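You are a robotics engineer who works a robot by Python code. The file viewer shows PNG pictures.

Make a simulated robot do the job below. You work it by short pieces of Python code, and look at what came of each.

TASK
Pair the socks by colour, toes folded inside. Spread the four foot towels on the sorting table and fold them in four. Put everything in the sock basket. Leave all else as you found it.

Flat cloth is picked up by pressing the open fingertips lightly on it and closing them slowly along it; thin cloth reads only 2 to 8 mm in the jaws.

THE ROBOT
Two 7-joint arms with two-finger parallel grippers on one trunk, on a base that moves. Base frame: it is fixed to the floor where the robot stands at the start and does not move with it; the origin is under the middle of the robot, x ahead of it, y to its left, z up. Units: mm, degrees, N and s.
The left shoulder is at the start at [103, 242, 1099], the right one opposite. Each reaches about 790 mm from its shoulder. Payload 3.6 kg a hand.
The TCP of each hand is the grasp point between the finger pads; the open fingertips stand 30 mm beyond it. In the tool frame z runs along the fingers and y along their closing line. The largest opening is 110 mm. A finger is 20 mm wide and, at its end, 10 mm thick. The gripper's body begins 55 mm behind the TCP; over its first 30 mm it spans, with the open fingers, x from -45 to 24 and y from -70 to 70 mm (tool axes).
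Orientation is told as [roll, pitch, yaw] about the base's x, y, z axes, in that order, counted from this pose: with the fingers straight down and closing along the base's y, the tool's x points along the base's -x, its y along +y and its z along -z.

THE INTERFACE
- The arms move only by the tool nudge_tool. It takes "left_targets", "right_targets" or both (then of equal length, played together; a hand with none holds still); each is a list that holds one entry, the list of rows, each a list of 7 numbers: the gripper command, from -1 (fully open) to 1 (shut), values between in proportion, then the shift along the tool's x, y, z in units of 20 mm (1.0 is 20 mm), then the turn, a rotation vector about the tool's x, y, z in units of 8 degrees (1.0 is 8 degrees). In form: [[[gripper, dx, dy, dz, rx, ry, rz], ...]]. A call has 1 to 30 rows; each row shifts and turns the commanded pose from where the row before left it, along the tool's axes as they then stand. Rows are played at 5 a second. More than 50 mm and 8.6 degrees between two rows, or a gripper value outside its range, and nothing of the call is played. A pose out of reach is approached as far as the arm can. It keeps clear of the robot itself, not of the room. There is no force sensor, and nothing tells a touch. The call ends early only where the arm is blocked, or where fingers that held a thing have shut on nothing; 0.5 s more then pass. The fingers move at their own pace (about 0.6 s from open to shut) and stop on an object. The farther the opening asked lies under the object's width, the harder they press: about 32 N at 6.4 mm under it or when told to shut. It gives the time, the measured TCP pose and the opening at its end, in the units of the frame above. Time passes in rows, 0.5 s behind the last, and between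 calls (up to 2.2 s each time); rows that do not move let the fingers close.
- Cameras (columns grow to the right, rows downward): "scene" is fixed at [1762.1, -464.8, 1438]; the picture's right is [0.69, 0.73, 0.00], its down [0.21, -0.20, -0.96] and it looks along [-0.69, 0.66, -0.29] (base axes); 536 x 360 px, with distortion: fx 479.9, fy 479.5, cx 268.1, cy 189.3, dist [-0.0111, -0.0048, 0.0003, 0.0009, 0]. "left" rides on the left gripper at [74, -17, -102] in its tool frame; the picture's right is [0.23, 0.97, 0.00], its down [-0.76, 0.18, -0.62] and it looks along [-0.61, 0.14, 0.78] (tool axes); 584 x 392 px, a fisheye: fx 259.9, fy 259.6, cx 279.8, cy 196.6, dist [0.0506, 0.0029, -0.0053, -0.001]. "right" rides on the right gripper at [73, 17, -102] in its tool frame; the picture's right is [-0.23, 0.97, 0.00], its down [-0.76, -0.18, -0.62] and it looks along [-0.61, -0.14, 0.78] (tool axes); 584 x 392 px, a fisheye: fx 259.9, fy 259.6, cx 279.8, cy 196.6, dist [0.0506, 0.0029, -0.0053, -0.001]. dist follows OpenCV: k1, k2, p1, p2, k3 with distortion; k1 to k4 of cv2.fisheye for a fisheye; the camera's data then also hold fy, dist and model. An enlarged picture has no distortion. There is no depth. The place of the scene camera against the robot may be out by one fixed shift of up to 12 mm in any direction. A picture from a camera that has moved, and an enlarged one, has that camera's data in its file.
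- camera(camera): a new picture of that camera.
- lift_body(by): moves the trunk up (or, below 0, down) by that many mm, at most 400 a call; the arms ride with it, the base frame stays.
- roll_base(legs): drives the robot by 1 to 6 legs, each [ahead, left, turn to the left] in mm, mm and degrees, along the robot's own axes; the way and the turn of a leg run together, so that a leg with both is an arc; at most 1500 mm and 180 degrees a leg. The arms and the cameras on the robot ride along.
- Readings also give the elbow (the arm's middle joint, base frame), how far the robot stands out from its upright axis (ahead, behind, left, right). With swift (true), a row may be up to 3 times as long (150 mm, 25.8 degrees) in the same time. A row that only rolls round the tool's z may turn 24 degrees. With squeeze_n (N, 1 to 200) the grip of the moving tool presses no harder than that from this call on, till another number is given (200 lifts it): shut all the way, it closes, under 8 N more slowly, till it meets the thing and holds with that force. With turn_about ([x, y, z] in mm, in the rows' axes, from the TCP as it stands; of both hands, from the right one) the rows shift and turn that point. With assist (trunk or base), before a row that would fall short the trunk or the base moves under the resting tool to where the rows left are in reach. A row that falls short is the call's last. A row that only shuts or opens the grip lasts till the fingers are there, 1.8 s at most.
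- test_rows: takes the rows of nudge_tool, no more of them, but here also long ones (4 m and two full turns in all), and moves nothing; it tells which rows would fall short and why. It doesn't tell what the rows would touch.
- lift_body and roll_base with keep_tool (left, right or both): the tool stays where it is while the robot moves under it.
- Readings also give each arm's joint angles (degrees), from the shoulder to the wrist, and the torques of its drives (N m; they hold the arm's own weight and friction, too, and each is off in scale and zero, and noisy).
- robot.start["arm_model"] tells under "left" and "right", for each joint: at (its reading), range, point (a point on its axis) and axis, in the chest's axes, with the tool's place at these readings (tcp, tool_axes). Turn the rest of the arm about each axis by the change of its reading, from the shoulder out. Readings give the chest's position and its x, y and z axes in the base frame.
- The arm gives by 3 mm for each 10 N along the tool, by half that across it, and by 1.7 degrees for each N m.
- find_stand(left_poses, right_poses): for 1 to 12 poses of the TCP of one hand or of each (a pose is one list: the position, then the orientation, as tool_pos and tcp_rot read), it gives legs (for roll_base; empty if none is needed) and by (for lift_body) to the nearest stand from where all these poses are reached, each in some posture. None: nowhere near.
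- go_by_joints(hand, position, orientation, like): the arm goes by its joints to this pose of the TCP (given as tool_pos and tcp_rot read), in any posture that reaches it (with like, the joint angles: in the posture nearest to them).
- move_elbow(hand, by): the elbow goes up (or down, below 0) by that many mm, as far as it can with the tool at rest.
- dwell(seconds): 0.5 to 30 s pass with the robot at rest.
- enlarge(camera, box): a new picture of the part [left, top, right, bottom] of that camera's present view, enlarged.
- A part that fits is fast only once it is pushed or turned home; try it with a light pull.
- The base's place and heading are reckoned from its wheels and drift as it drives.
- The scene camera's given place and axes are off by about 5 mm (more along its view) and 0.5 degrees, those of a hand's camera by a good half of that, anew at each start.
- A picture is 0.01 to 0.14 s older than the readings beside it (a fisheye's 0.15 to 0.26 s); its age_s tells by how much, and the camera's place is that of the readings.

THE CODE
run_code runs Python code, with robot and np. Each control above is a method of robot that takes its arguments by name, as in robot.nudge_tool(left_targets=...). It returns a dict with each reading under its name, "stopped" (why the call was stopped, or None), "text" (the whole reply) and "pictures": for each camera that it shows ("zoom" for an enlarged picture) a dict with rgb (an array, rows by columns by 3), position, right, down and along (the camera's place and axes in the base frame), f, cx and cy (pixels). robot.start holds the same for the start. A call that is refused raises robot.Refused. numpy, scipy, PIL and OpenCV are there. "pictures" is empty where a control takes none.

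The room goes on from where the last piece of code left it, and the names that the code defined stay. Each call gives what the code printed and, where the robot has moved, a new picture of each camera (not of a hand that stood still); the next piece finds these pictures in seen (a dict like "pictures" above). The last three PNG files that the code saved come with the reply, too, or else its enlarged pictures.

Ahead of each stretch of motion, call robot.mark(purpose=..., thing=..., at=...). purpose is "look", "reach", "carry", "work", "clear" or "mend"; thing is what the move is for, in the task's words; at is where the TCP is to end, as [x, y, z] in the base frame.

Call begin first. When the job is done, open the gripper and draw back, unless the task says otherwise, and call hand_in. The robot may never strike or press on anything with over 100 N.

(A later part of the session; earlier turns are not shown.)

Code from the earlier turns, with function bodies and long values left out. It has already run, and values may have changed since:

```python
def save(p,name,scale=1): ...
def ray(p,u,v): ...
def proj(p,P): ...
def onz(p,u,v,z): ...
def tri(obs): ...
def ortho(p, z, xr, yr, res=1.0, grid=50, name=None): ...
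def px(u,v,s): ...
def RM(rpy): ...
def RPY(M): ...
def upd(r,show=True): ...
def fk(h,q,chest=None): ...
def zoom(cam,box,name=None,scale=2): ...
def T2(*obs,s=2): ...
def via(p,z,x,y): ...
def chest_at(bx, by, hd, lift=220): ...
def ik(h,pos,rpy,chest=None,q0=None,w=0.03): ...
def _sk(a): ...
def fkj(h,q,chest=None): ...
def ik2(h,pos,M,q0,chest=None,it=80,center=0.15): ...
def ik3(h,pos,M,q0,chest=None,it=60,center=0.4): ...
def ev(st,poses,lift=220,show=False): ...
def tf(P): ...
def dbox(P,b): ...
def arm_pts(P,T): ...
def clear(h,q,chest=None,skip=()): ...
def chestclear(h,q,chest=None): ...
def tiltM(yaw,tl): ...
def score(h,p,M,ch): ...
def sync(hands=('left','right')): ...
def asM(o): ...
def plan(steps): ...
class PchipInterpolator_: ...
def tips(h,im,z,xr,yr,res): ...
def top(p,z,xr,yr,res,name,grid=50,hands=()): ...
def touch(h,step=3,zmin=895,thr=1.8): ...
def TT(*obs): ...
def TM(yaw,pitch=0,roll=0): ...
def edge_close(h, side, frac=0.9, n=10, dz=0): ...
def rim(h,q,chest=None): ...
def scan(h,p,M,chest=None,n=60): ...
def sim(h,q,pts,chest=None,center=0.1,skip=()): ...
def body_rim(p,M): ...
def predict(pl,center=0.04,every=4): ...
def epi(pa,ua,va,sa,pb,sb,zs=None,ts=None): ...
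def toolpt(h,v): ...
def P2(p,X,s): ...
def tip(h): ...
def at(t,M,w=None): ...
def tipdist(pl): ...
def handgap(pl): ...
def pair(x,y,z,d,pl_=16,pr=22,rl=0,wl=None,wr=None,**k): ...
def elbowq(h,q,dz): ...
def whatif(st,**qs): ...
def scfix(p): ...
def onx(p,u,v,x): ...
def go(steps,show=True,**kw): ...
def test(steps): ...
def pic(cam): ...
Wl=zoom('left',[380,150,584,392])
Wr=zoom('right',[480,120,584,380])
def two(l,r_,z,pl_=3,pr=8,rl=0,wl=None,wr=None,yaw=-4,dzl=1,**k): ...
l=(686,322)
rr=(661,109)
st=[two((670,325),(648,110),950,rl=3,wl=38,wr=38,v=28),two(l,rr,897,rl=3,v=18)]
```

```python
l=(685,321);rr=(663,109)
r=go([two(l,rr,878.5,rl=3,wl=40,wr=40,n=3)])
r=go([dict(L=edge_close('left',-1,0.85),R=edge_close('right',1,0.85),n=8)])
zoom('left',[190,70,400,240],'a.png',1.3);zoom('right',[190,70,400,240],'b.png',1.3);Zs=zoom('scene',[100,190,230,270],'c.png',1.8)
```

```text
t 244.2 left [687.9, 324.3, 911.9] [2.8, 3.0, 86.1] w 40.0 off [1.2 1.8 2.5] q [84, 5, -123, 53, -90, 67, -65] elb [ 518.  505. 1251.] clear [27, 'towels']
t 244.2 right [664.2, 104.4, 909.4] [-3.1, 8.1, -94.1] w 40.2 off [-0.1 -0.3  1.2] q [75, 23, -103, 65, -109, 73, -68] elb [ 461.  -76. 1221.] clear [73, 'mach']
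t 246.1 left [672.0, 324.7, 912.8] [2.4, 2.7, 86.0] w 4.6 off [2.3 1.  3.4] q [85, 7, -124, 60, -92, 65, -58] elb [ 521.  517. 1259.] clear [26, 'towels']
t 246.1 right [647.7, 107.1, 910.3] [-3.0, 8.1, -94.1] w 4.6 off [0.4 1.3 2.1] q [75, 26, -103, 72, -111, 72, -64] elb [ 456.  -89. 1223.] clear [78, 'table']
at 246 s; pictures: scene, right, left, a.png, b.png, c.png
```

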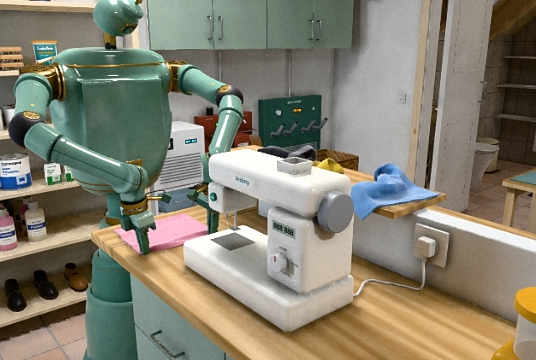

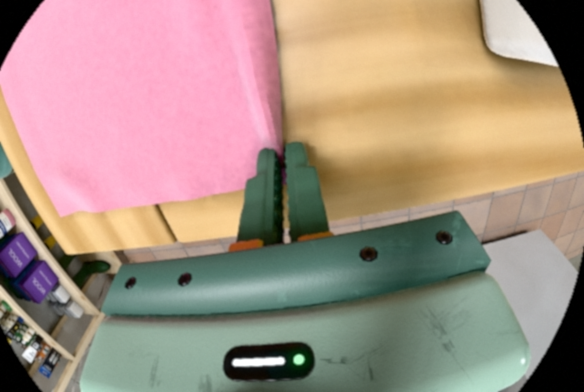

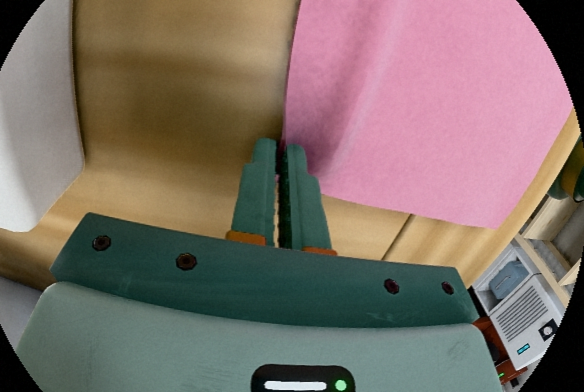

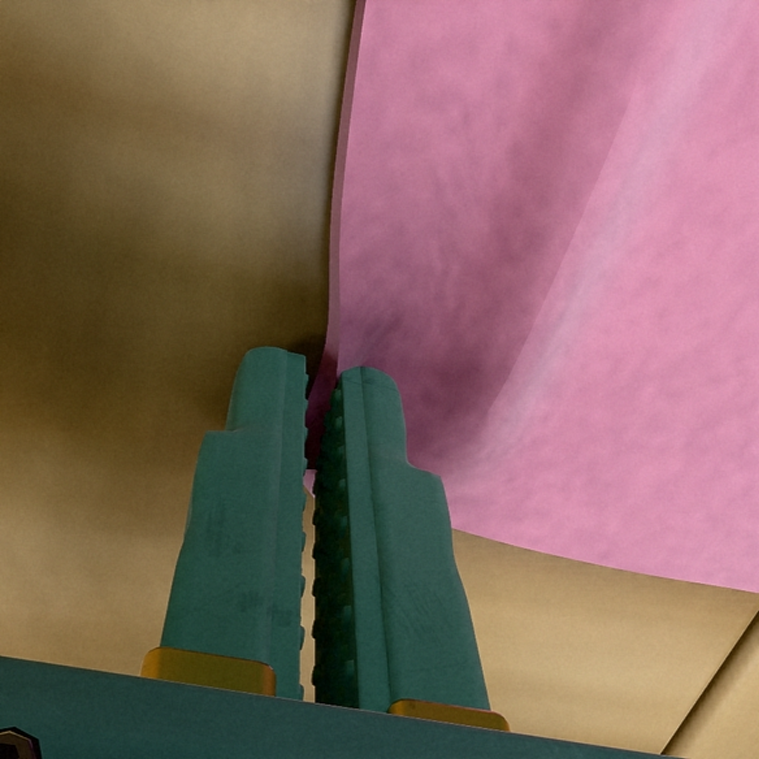

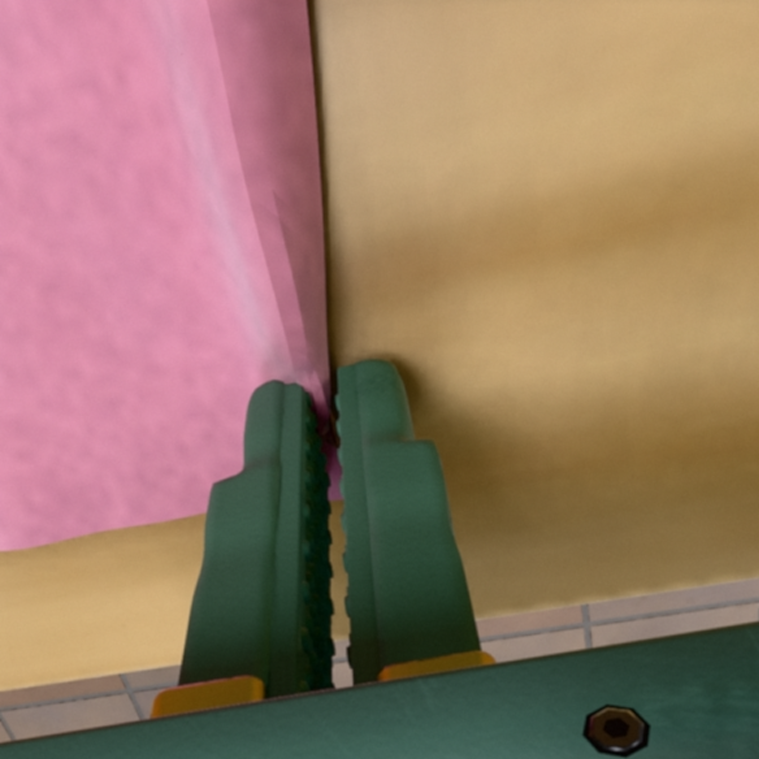

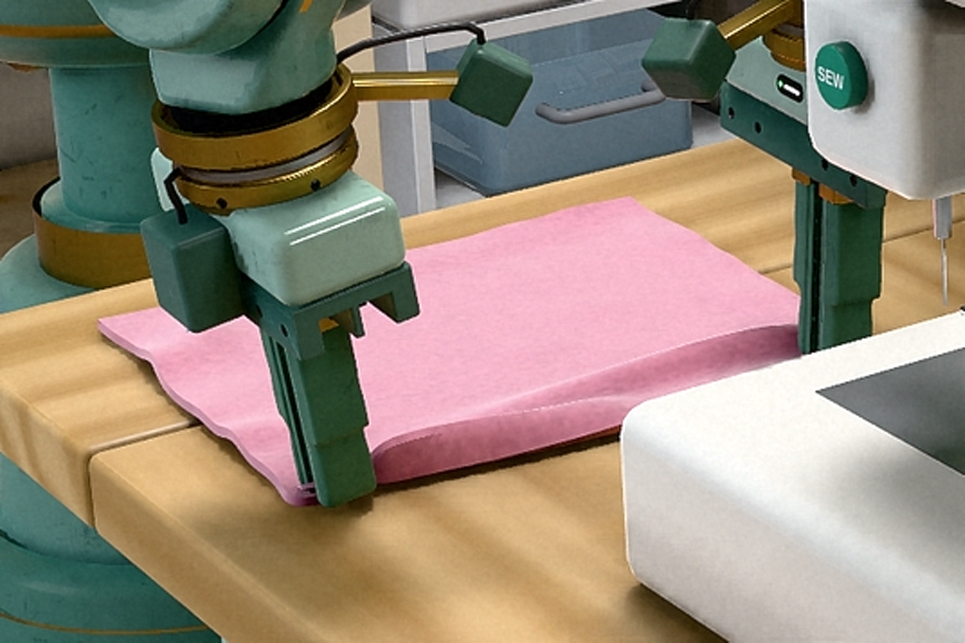

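```python
robot.mark(purpose='work',thing='pink foot towel',at=[465,340,920])
l0=tip('left')[:2].copy();r0=tip('right')[:2].copy();print(l0,r0)
dv=np.array([-np.cos(np.radians(4.5)),np.sin(np.radians(4.5))])
def fs(s,z,**k): return two(l0+dv*s,r0+dv*s,z,**k)
r=go([fs(22,920,rl=2,v=14),fs(95,972,rl=0,v=18)])
zoom('left',[160,0,420,240],'a.png',1.3);zoom('right',[160,0,420,240],'b.png',1.3);Zs=zoom('scene',[90,170,230,270],'c.png',1.8)
```

```text
[668.04472751 322.23236963] [646.03321308 110.06214004]
t 248.6 left [574.0, 333.3, 1003.6] [-0.2, 3.0, 86.0] w 4.4 off [0.6 2.  0.6] q [104, 18, -127, 103, -103, 61, -27] elb [ 519.  577. 1356.] clear [90, 'shelf']
t 248.6 right [551.0, 113.3, 1001.6] [-0.2, 8.0, -94.0] w 4.6 off [-0.  -0.1 -0.1] q [85, 41, -104, 111, -122, 78, -40] elb [ 425. -160. 1276.] clear [172, 'table']
at 249 s; pictures: scene, right, left, a.png, b.png, c.png
```

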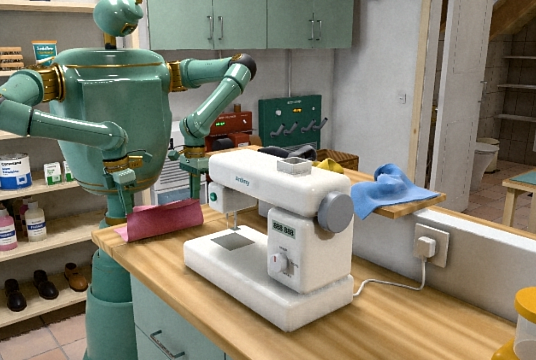

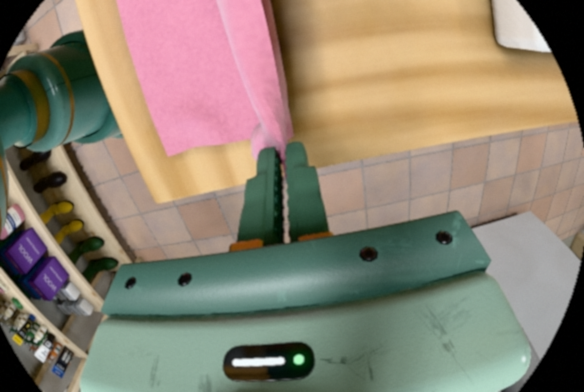

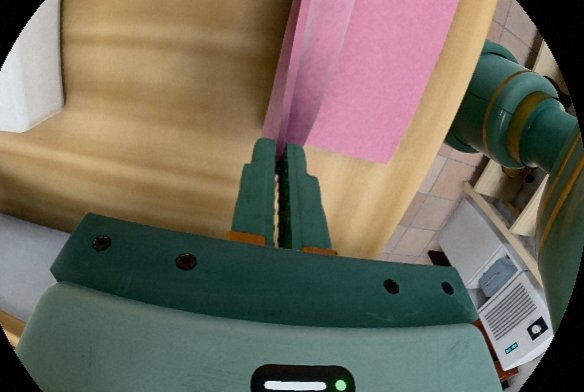

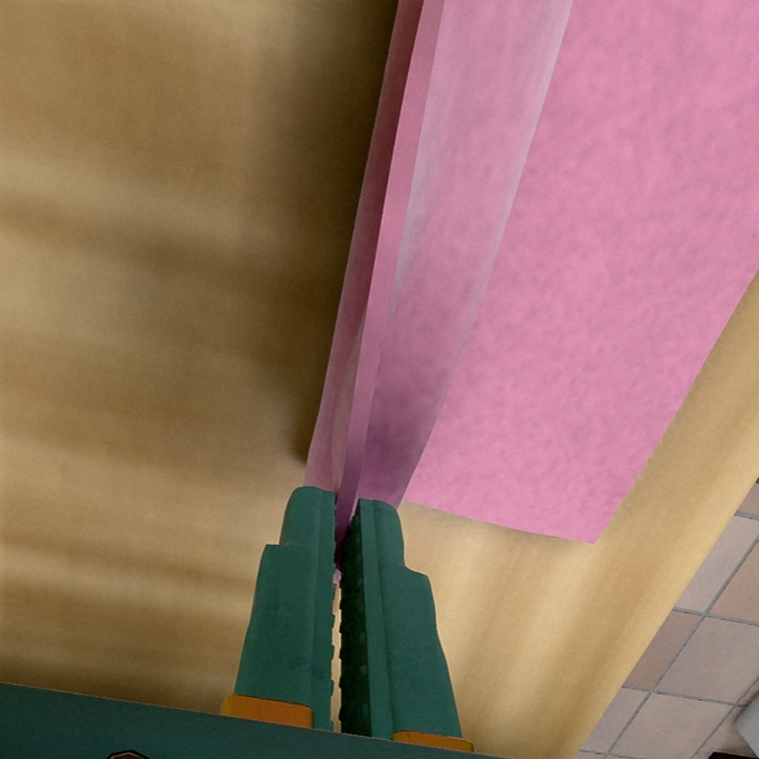

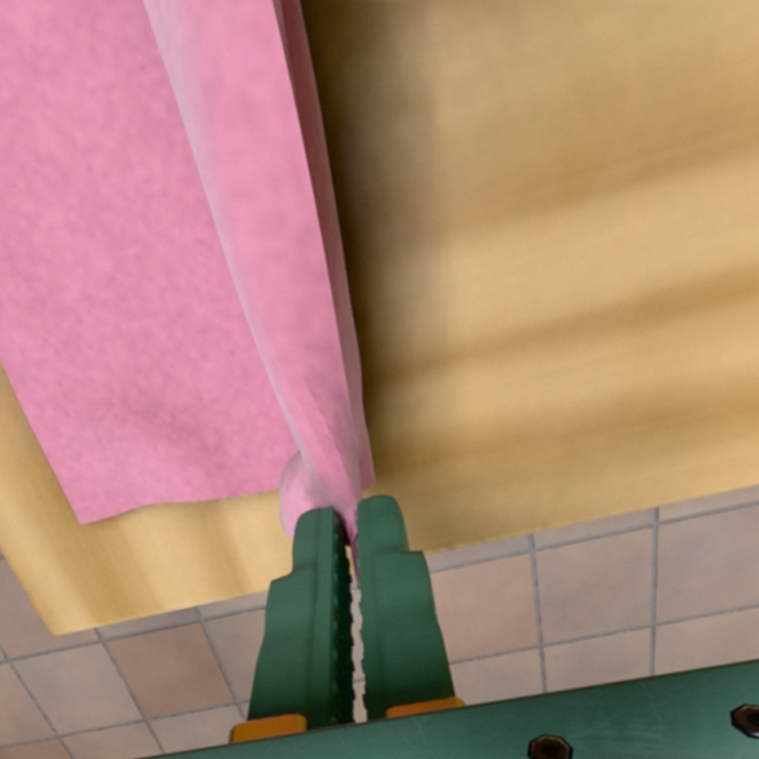

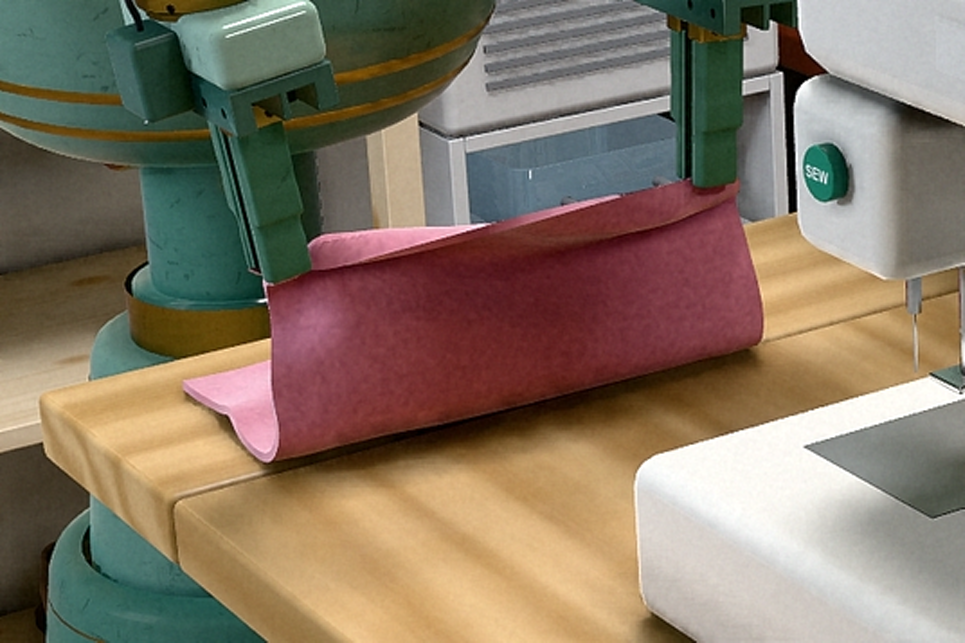

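```python
NL=onz(seen['left'],388,164,882);NR=onz(seen['right'],168,156,882);print(NL.round(),NR.round())
lf=(NL[0]+6,NL[1]-20);rf=(NR[0]+27,NR[1]+17);print(lf,rf,np.hypot(lf[0]-rf[0],lf[1]-rf[1]),np.linalg.norm(l0-r0))
st=[two((lf[0]+42,lf[1]-3),(rf[0]+32,rf[1]-3),938,v=18),two((lf[0]+4,lf[1]),(rf[0]+3,rf[1]),902,v=14),two(lf,rf,891,n=2)]
if test(st): r=go(st)
zoom('left',[160,0,420,240],'a.png',1.3);zoom('right',[160,0,420,240],'b.png',1.3);Zs=zoom('scene',[90,180,210,270],'c.png',1.8)
```

```text
[454. 366. 882.] [428. 118. 882.]
(np.float64(460.1795967425464), np.float64(345.94043963627377)) (np.float64(455.25951175683065), np.float64(135.20029105922202)) 210.79757460308812 213.30896157971054
left rows 11 clear (61, 'shelf', 11) chest 66 margin 15 err 0.0 end q [  92   18 -132  118 -131   59    3] elb [ 520.  576. 1292.]
right rows 11 clear (90, 'table', 11) chest 93 margin 21 err 0.0 end q [  73   41 -111  121 -143   73  -21] elb [ 410. -159. 1220.]
every row is in reach
t 251.3 left [461.8, 349.5, 922.5] [-0.3, 2.9, 85.9] w 4.6 off [1.5 2.  0.5] q [92, 18, -132, 118, -132, 60, 2] elb [ 519.  579. 1291.] clear [60, 'shelf']
t 251.3 right [455.5, 131.2, 921.1] [-0.4, 8.1, -93.9] w 4.6 off [0.5 0.2 0.4] q [73, 41, -111, 121, -142, 74, -21] elb [ 409. -159. 1220.] clear [91, 'table']
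at 251 s; pictures: scene, right, left, a.png, b.png, c.png
```

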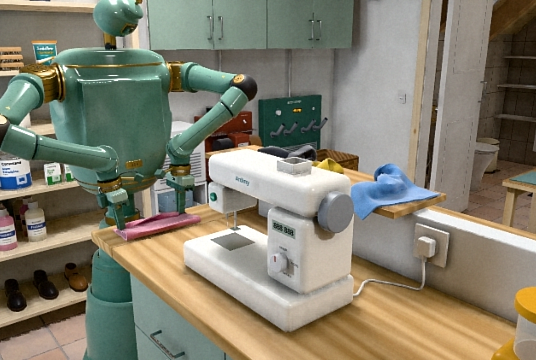

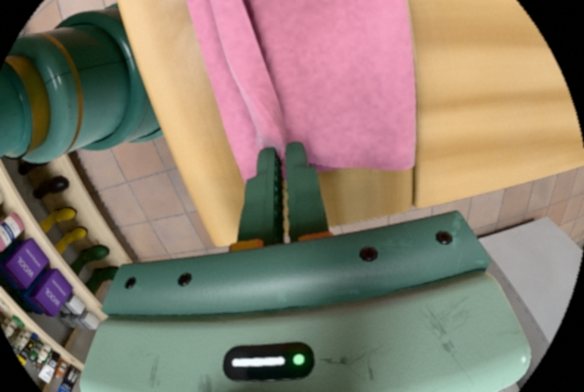

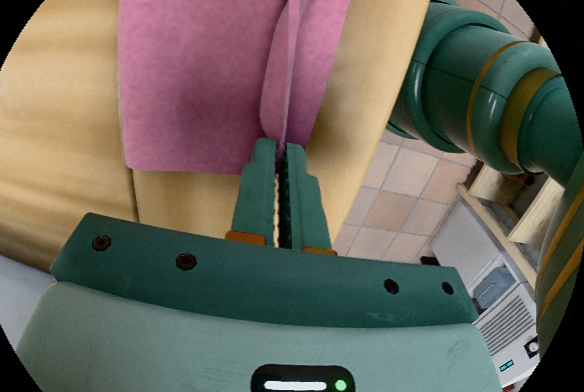

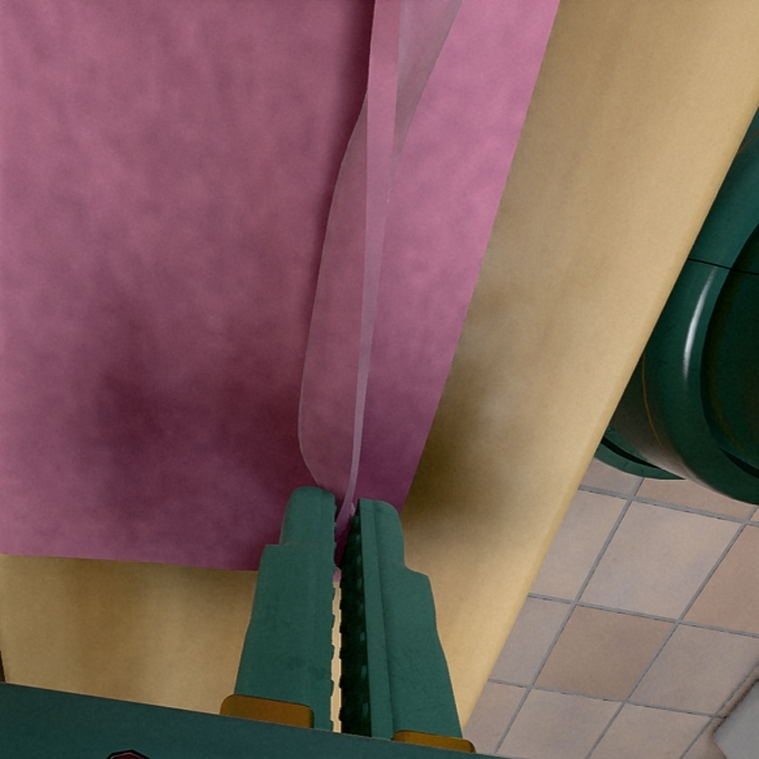

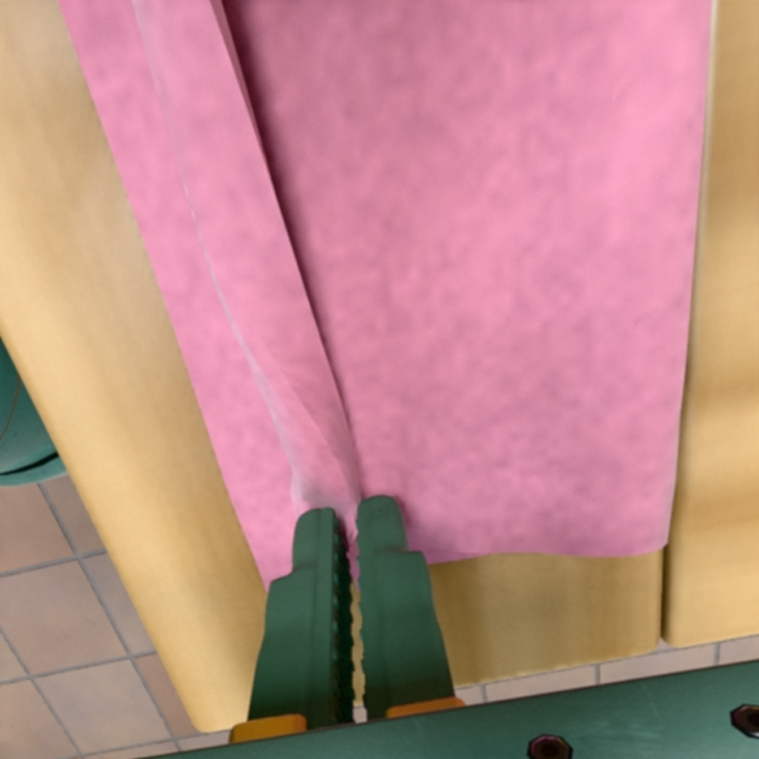

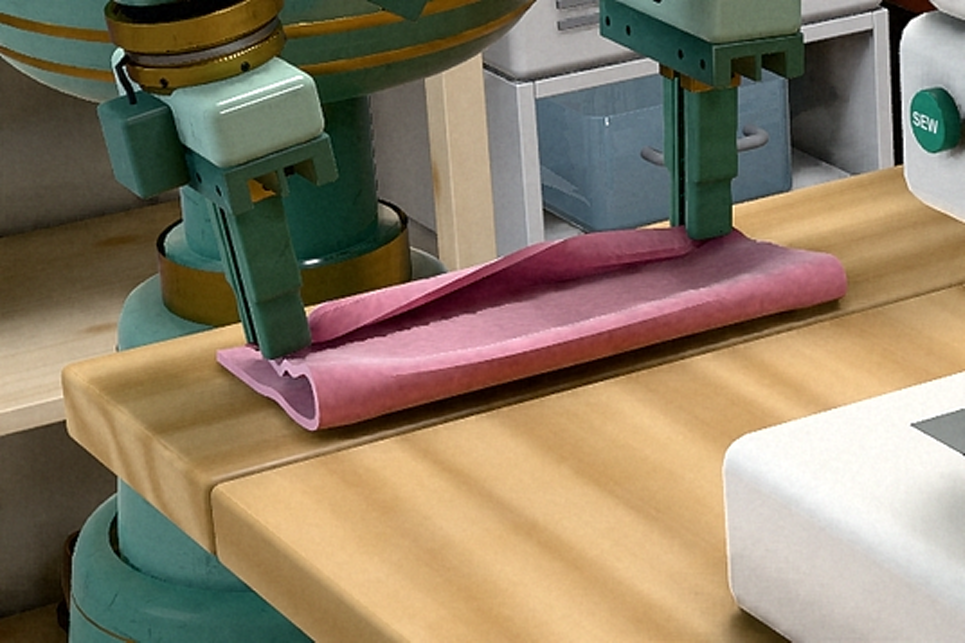

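```python
r=go([two((lf[0]-17,lf[1]+1),(rf[0]-20,rf[1]+1),892,wl=36,wr=40,n=4)])
zoom('left',[160,0,420,240],'a.png',1.3);zoom('right',[160,0,420,240],'b.png',1.3);Zs=zoom('scene',[90,180,210,270],'c.png',1.8)
```

```text
t 252.6 left [444.3, 350.3, 923.1] [-0.3, 2.9, 85.9] w 35.4 off [1.  1.8 0.1] q [91, 18, -132, 121, -136, 62, 6] elb [ 519.  579. 1287.] clear [60, 'shelf']
t 252.6 right [435.1, 132.5, 922.3] [0.0, 7.8, -93.9] w 40.5 off [0.1 0.5 0.6] q [73, 41, -113, 125, -146, 75, -17] elb [ 408. -160. 1220.] clear [92, 'table']
at 253 s; pictures: scene, right, left, a.png, b.png, c.png
```

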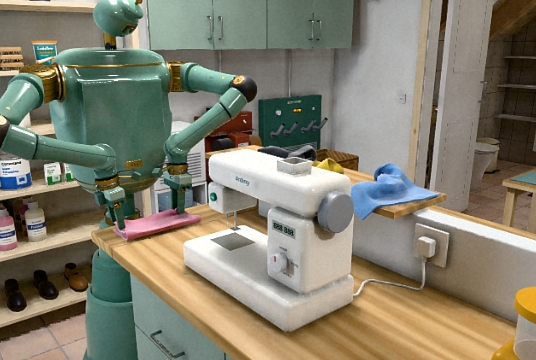

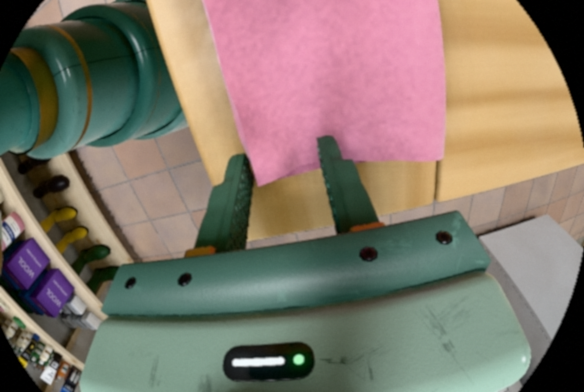

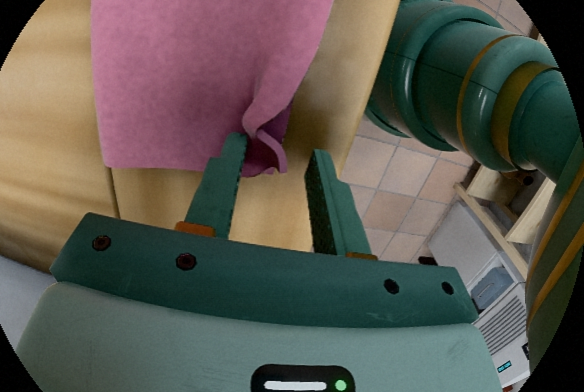

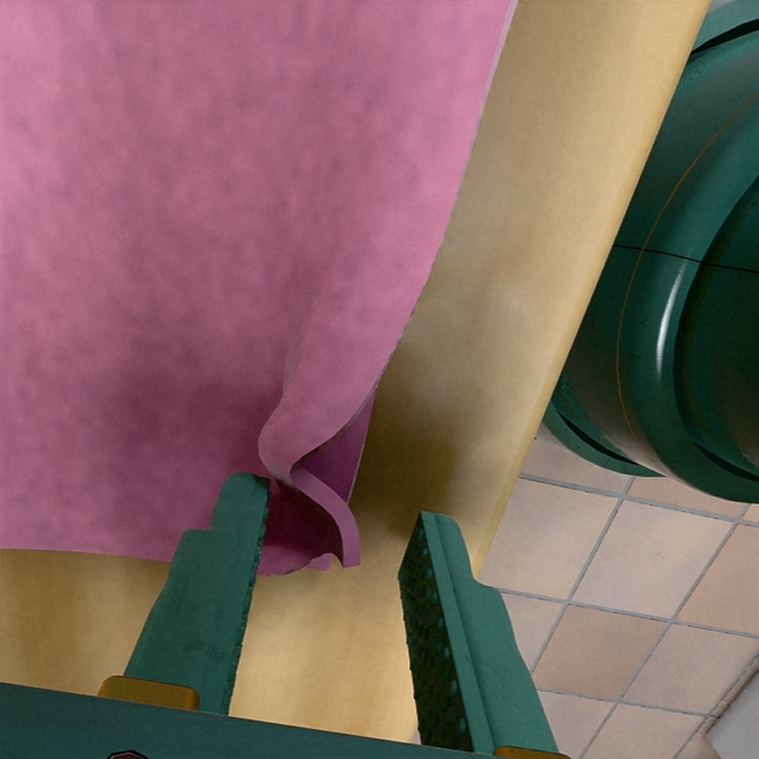

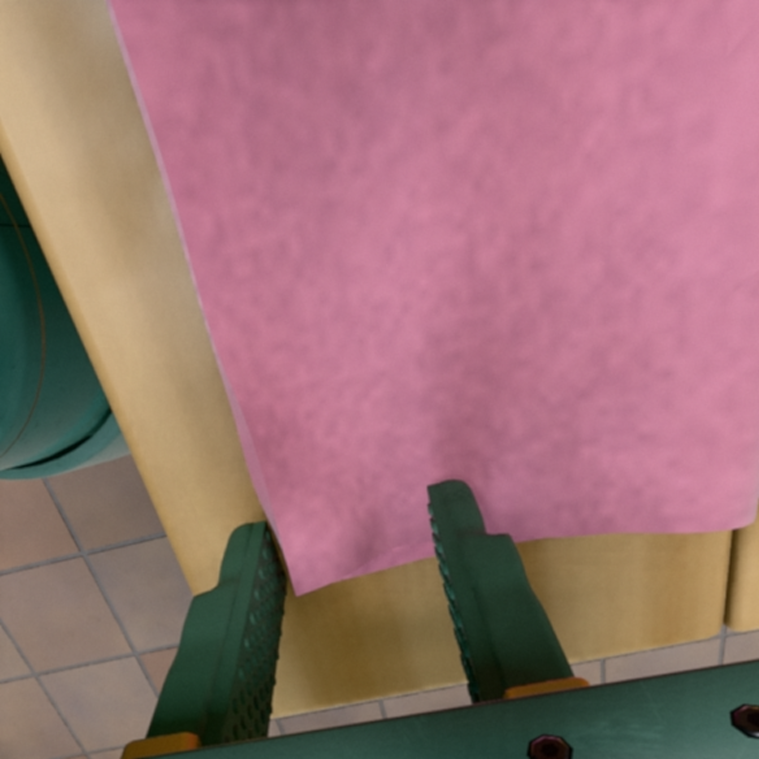

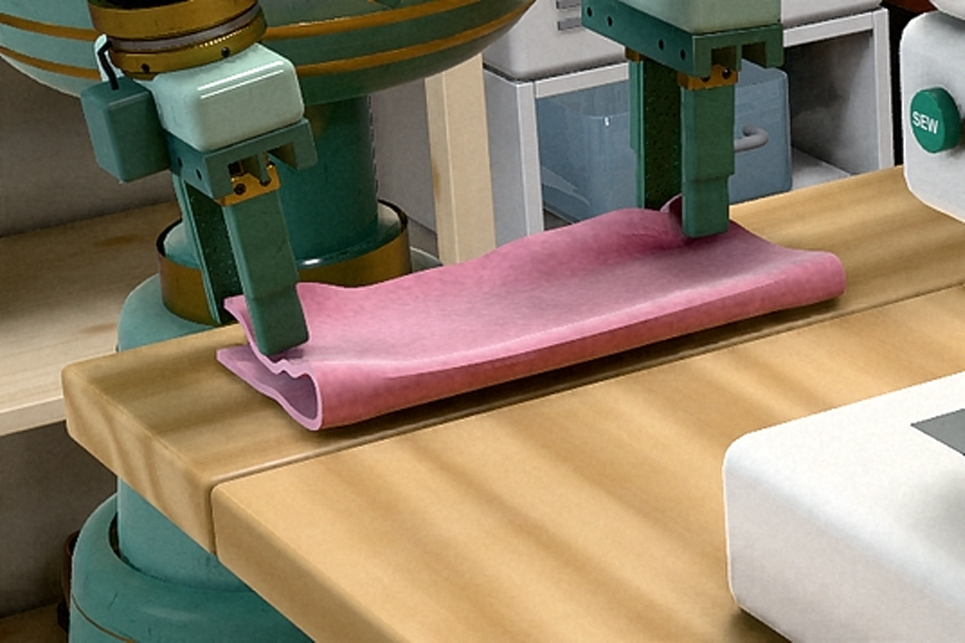

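```python
robot.mark(purpose='clear',thing='pink foot towel',at=[500,380,1100])
st=[two((lf[0]-15,lf[1]+2),(rf[0]-18,rf[1]),935,v=15),dict(L=at([505,375,1080],TM(86,0),40),R=at([490,110,1000],TM(-50,4),46),v=30)]
if test(st): r=go(st)
Wl=zoom('left',[380,150,584,392]);Wr=zoom('right',[480,120,584,380])
top(Wl,886,(390,620),(80,400),0.33,'a.png',20)
top(Wr,886,(390,620),(80,400),0.33,'b.png',20)
Zs=zoom('scene',[90,190,210,270],'c.png',1.8)
```

```text
left rows 9 clear (60, 'shelf', 0) chest 50 margin 15 err 0.0 end q [ 118   29 -120  126 -103   75  -23] elb [ 484.  636. 1424.]
right rows 9 clear (91, 'table', 0) chest 75 margin 14 err 0.0 end q [  97   41 -115  124 -119   80  -73] elb [ 427. -162. 1324.]
every row is in reach
t 255.1 left [505.0, 376.6, 1110.0] [-0.4, 0.0, 86.0] w 38.4 off [ 0.   1.6 -0. ] q [119, 29, -122, 126, -102, 74, -22] elb [ 482.  635. 1430.] clear [112, 'towels']
t 255.1 right [492.2, 108.3, 1030.0] [0.0, 4.4, -50.0] w 46.5 off [ 0.9 -0.1  0.1] q [97, 42, -114, 124, -119, 80, -74] elb [ 426. -163. 1322.] clear [201, 'table']
at 255 s; pictures: scene, right, left, a.png, b.png, c.png
```

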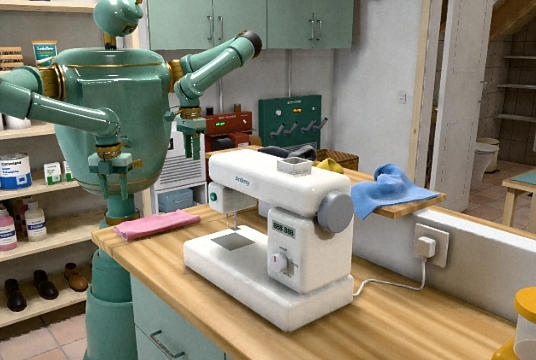

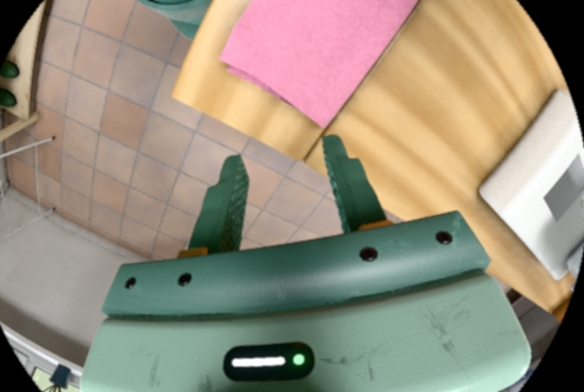

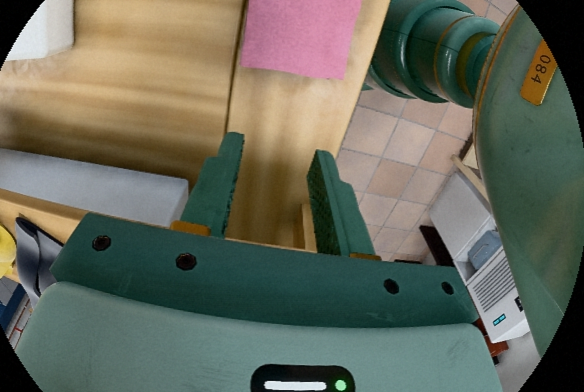

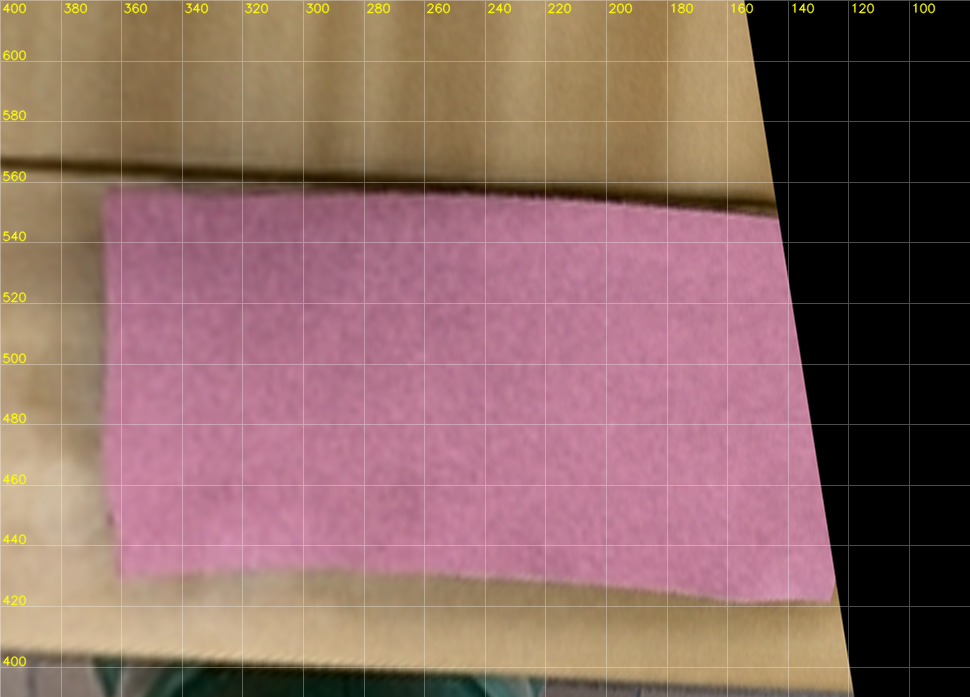

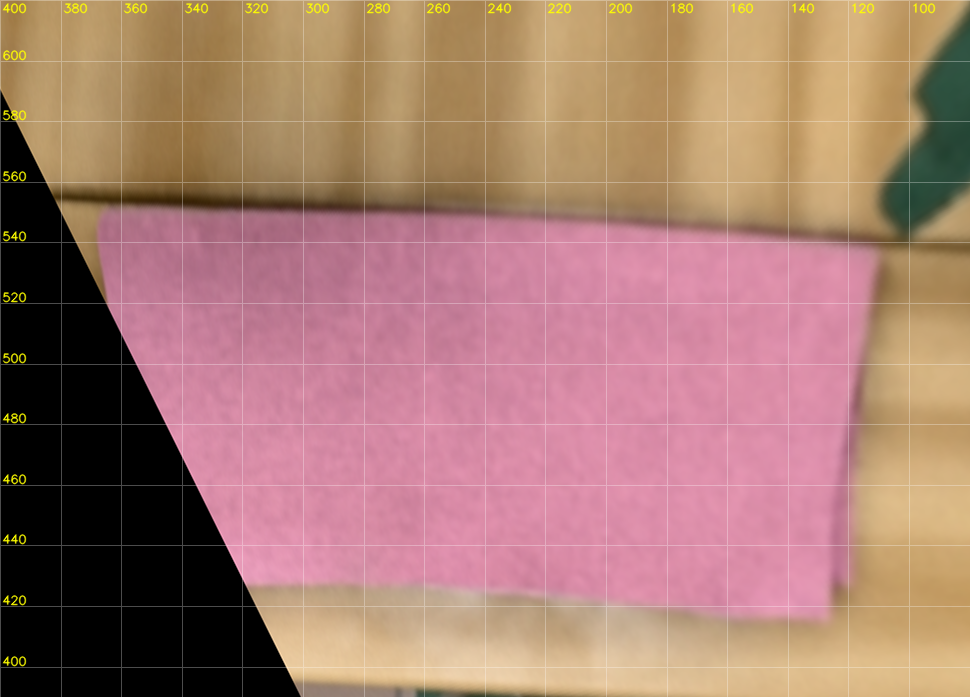

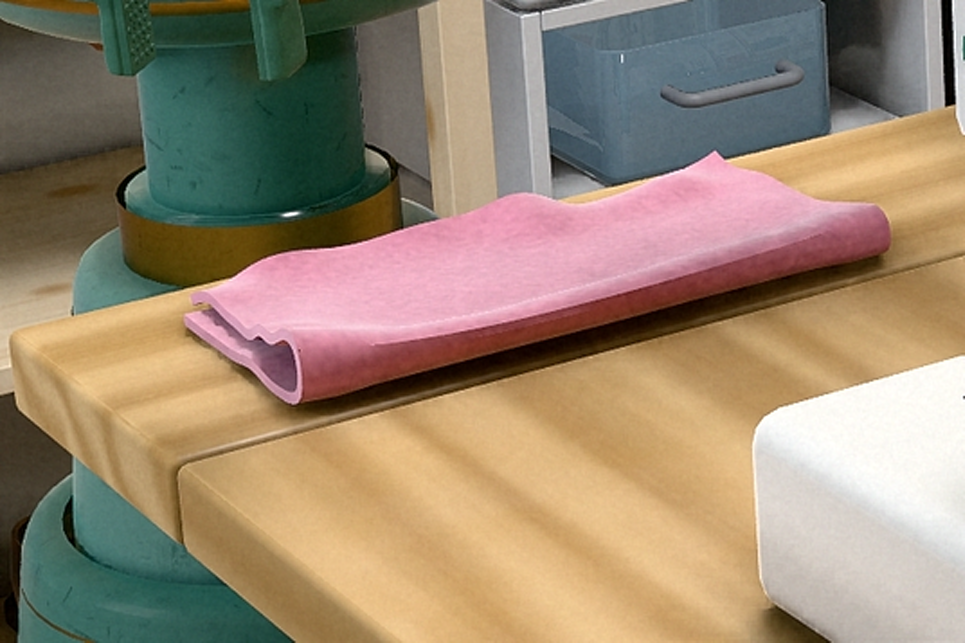

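```python
robot.mark(purpose='reach',thing='right end of the pink foot towel',at=[481,128,908])
M=TM(-4,0,6)
st=[dict(R=at([481,128,905],M,41),L=at([520,440,1190],TM(86,0),40),v=24)]
if test(st+[dict(R=at([481,128,879],M)),dict(R=at([488,240,975],TM(-4))),dict(R=at([493,329,895],TM(-4)))]): r=go(st)
top(pic('right'),884,(400,570),(60,220),0.2,'b.png',10,('right',));
```

```text
left rows 17 clear (111, 'towels', 0) chest 105 margin 17 err 0.0 end q [ 134   44 -118  125  -92   91  -47] elb [ 417.  705. 1466.]
right rows 17 clear (76, 'table', 8) chest 51 margin 19 err 0.0 end q [  82   -4 -117   89 -123   76 -102] elb [ 488.   70. 1244.]
every row is in reach
t 257.1 left [518.5, 441.0, 1220.4] [-0.2, 0.2, 86.0] w 38.4 off [-1.5  1.   0.4] q [136, 43, -120, 126, -91, 89, -46] elb [ 413.  705. 1473.] clear [158, 'towels']
t 257.1 right [481.1, 125.0, 935.1] [6.0, -0.1, -4.1] w 40.5 off [0.3 0.1 0.3] q [89, 35, -125, 118, -131, 63, -104] elb [ 444. -136. 1281.] clear [102, 'table']
at 257 s; pictures: scene, right, left, b.png
```

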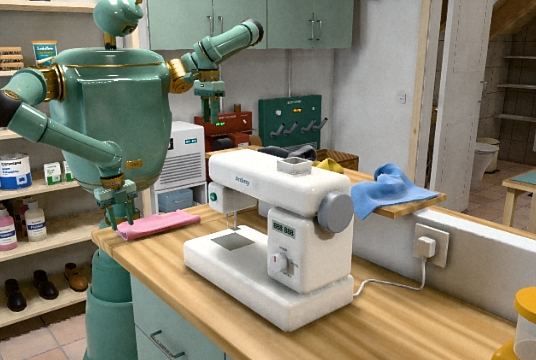

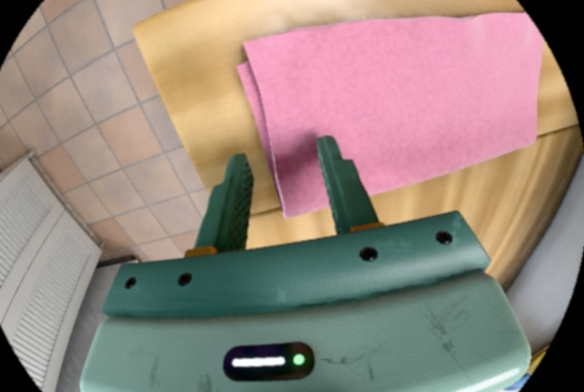

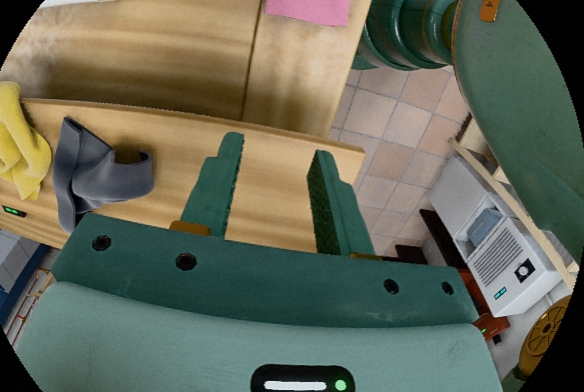

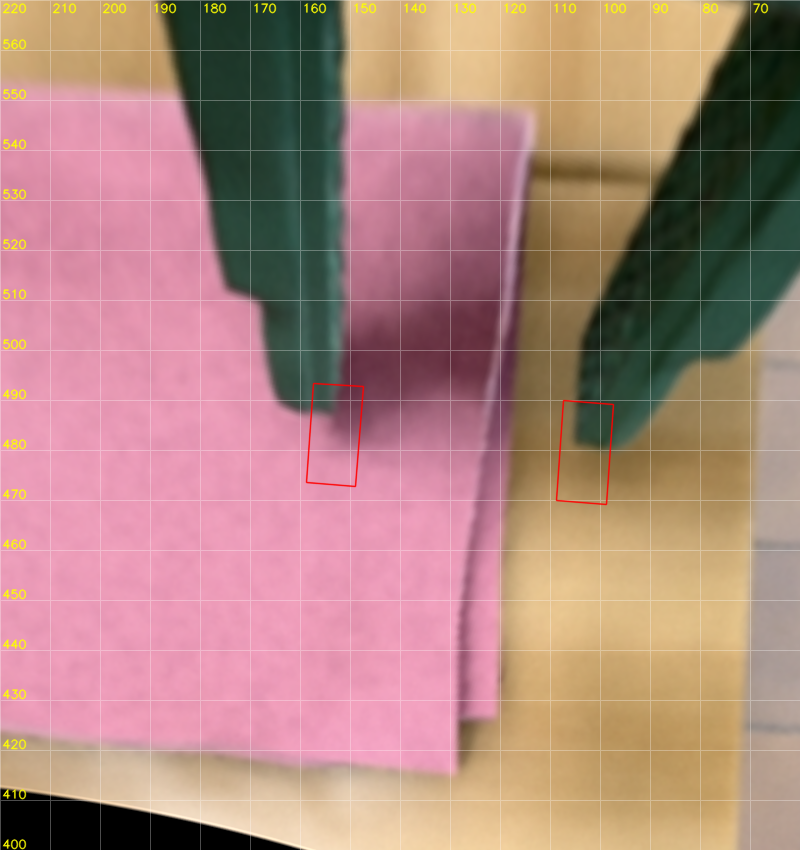

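```python
GA=zoom('left',[40,100,170,245],'c.png',1.6)
r=go([dict(R=at([478,132,878.5],M,41),n=3)])
r=go([dict(R=edge_close('right',-1,0.85),n=8)])
zoom('right',[170,30,400,240],'b.png',1.4);Zs=zoom('scene',[90,190,190,260],'a.png',1.8)
```

```text
t 258.0 right [478.2, 129.0, 910.7] [6.1, -0.2, -4.1] w 40.5 off [0.4 0.1 2.4] q [85, 33, -126, 116, -134, 61, -103] elb [ 446. -128. 1263.] clear [78, 'table']
t 260.2 right [480.0, 145.8, 913.1] [6.1, 0.2, -4.1] w 6.7 off [ 1.  -0.5  4.8] q [85, 30, -125, 114, -132, 62, -102] elb [ 454. -115. 1261.] clear [80, 'table']
at 260 s; pictures: scene, right, c.png, b.png, a.png
```

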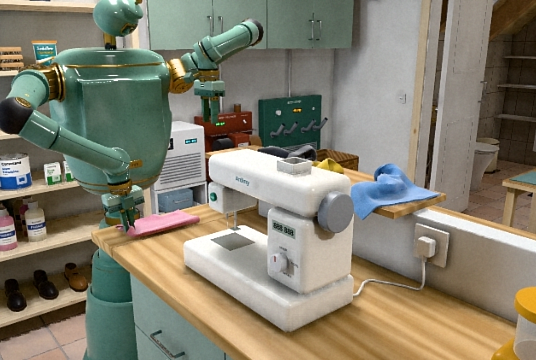

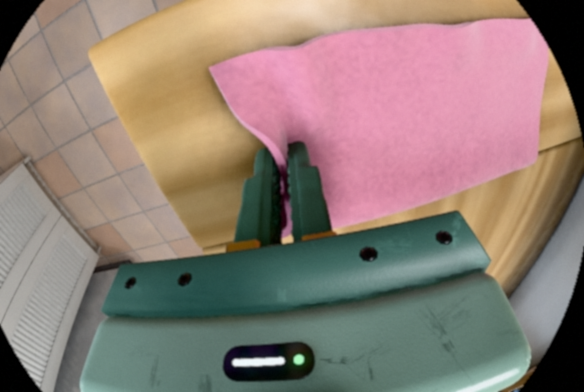

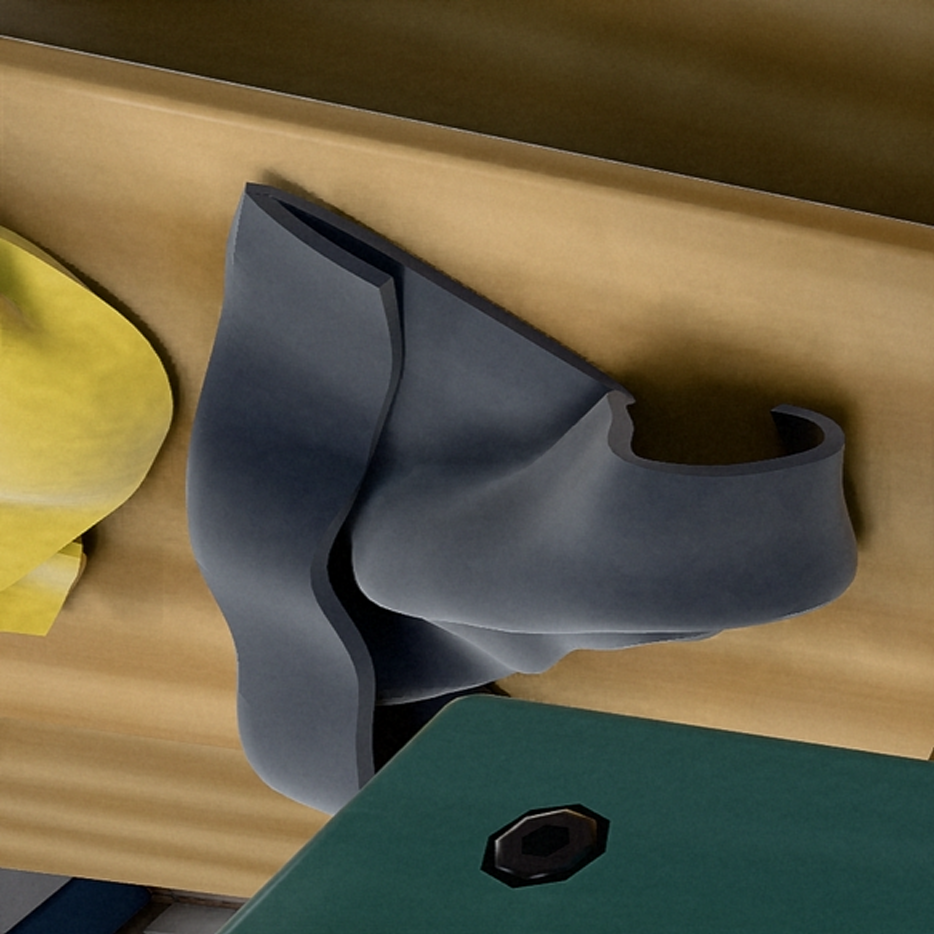

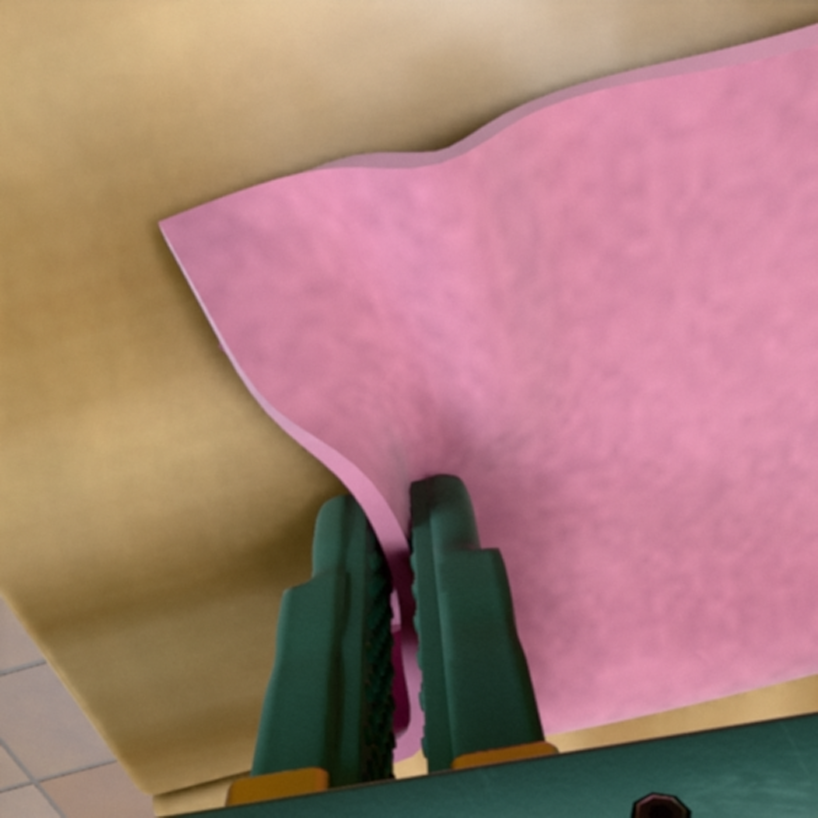

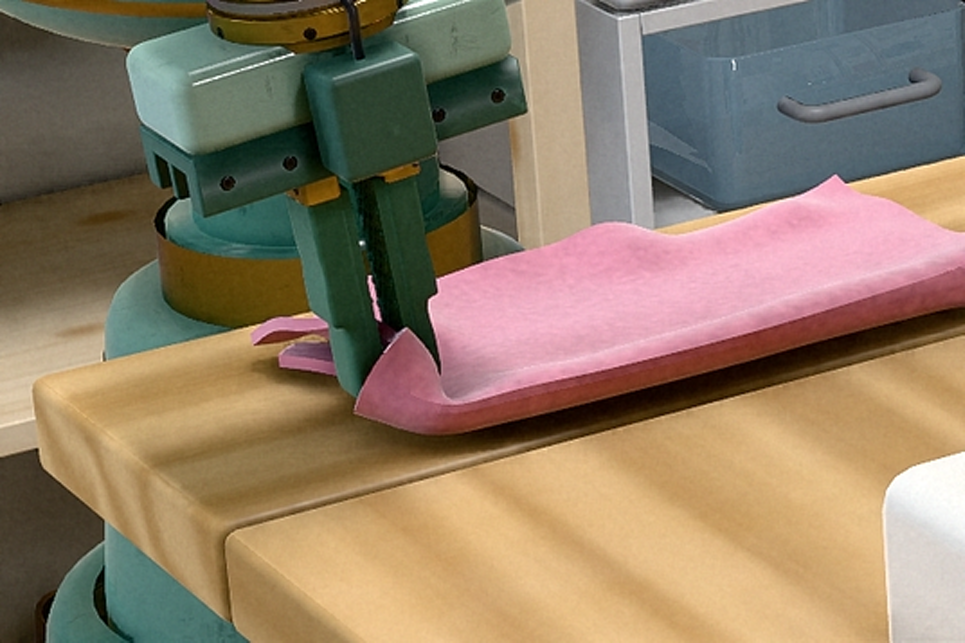

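```python
robot.mark(purpose='work',thing='pink foot towel',at=[490,329,925])
r=go([dict(R=at([481,168,922],TM(-4,0,4)),v=14),dict(R=at([486,245,968],TM(-4,0,0)),v=18)])
zoom('right',[150,0,460,240],'b.png',1.4);Zs=zoom('scene',[100,170,220,260],'a.png',1.8)
```

```text
t 262.6 right [486.0, 245.8, 999.0] [0.4, 0.0, -4.0] w 6.4 off [0.  0.8 1. ] q [94, 12, -116, 112, -121, 78, -100] elb [ 494.  -18. 1311.] clear [156, 'shelf']
at 263 s; pictures: scene, right, b.png, a.png
```

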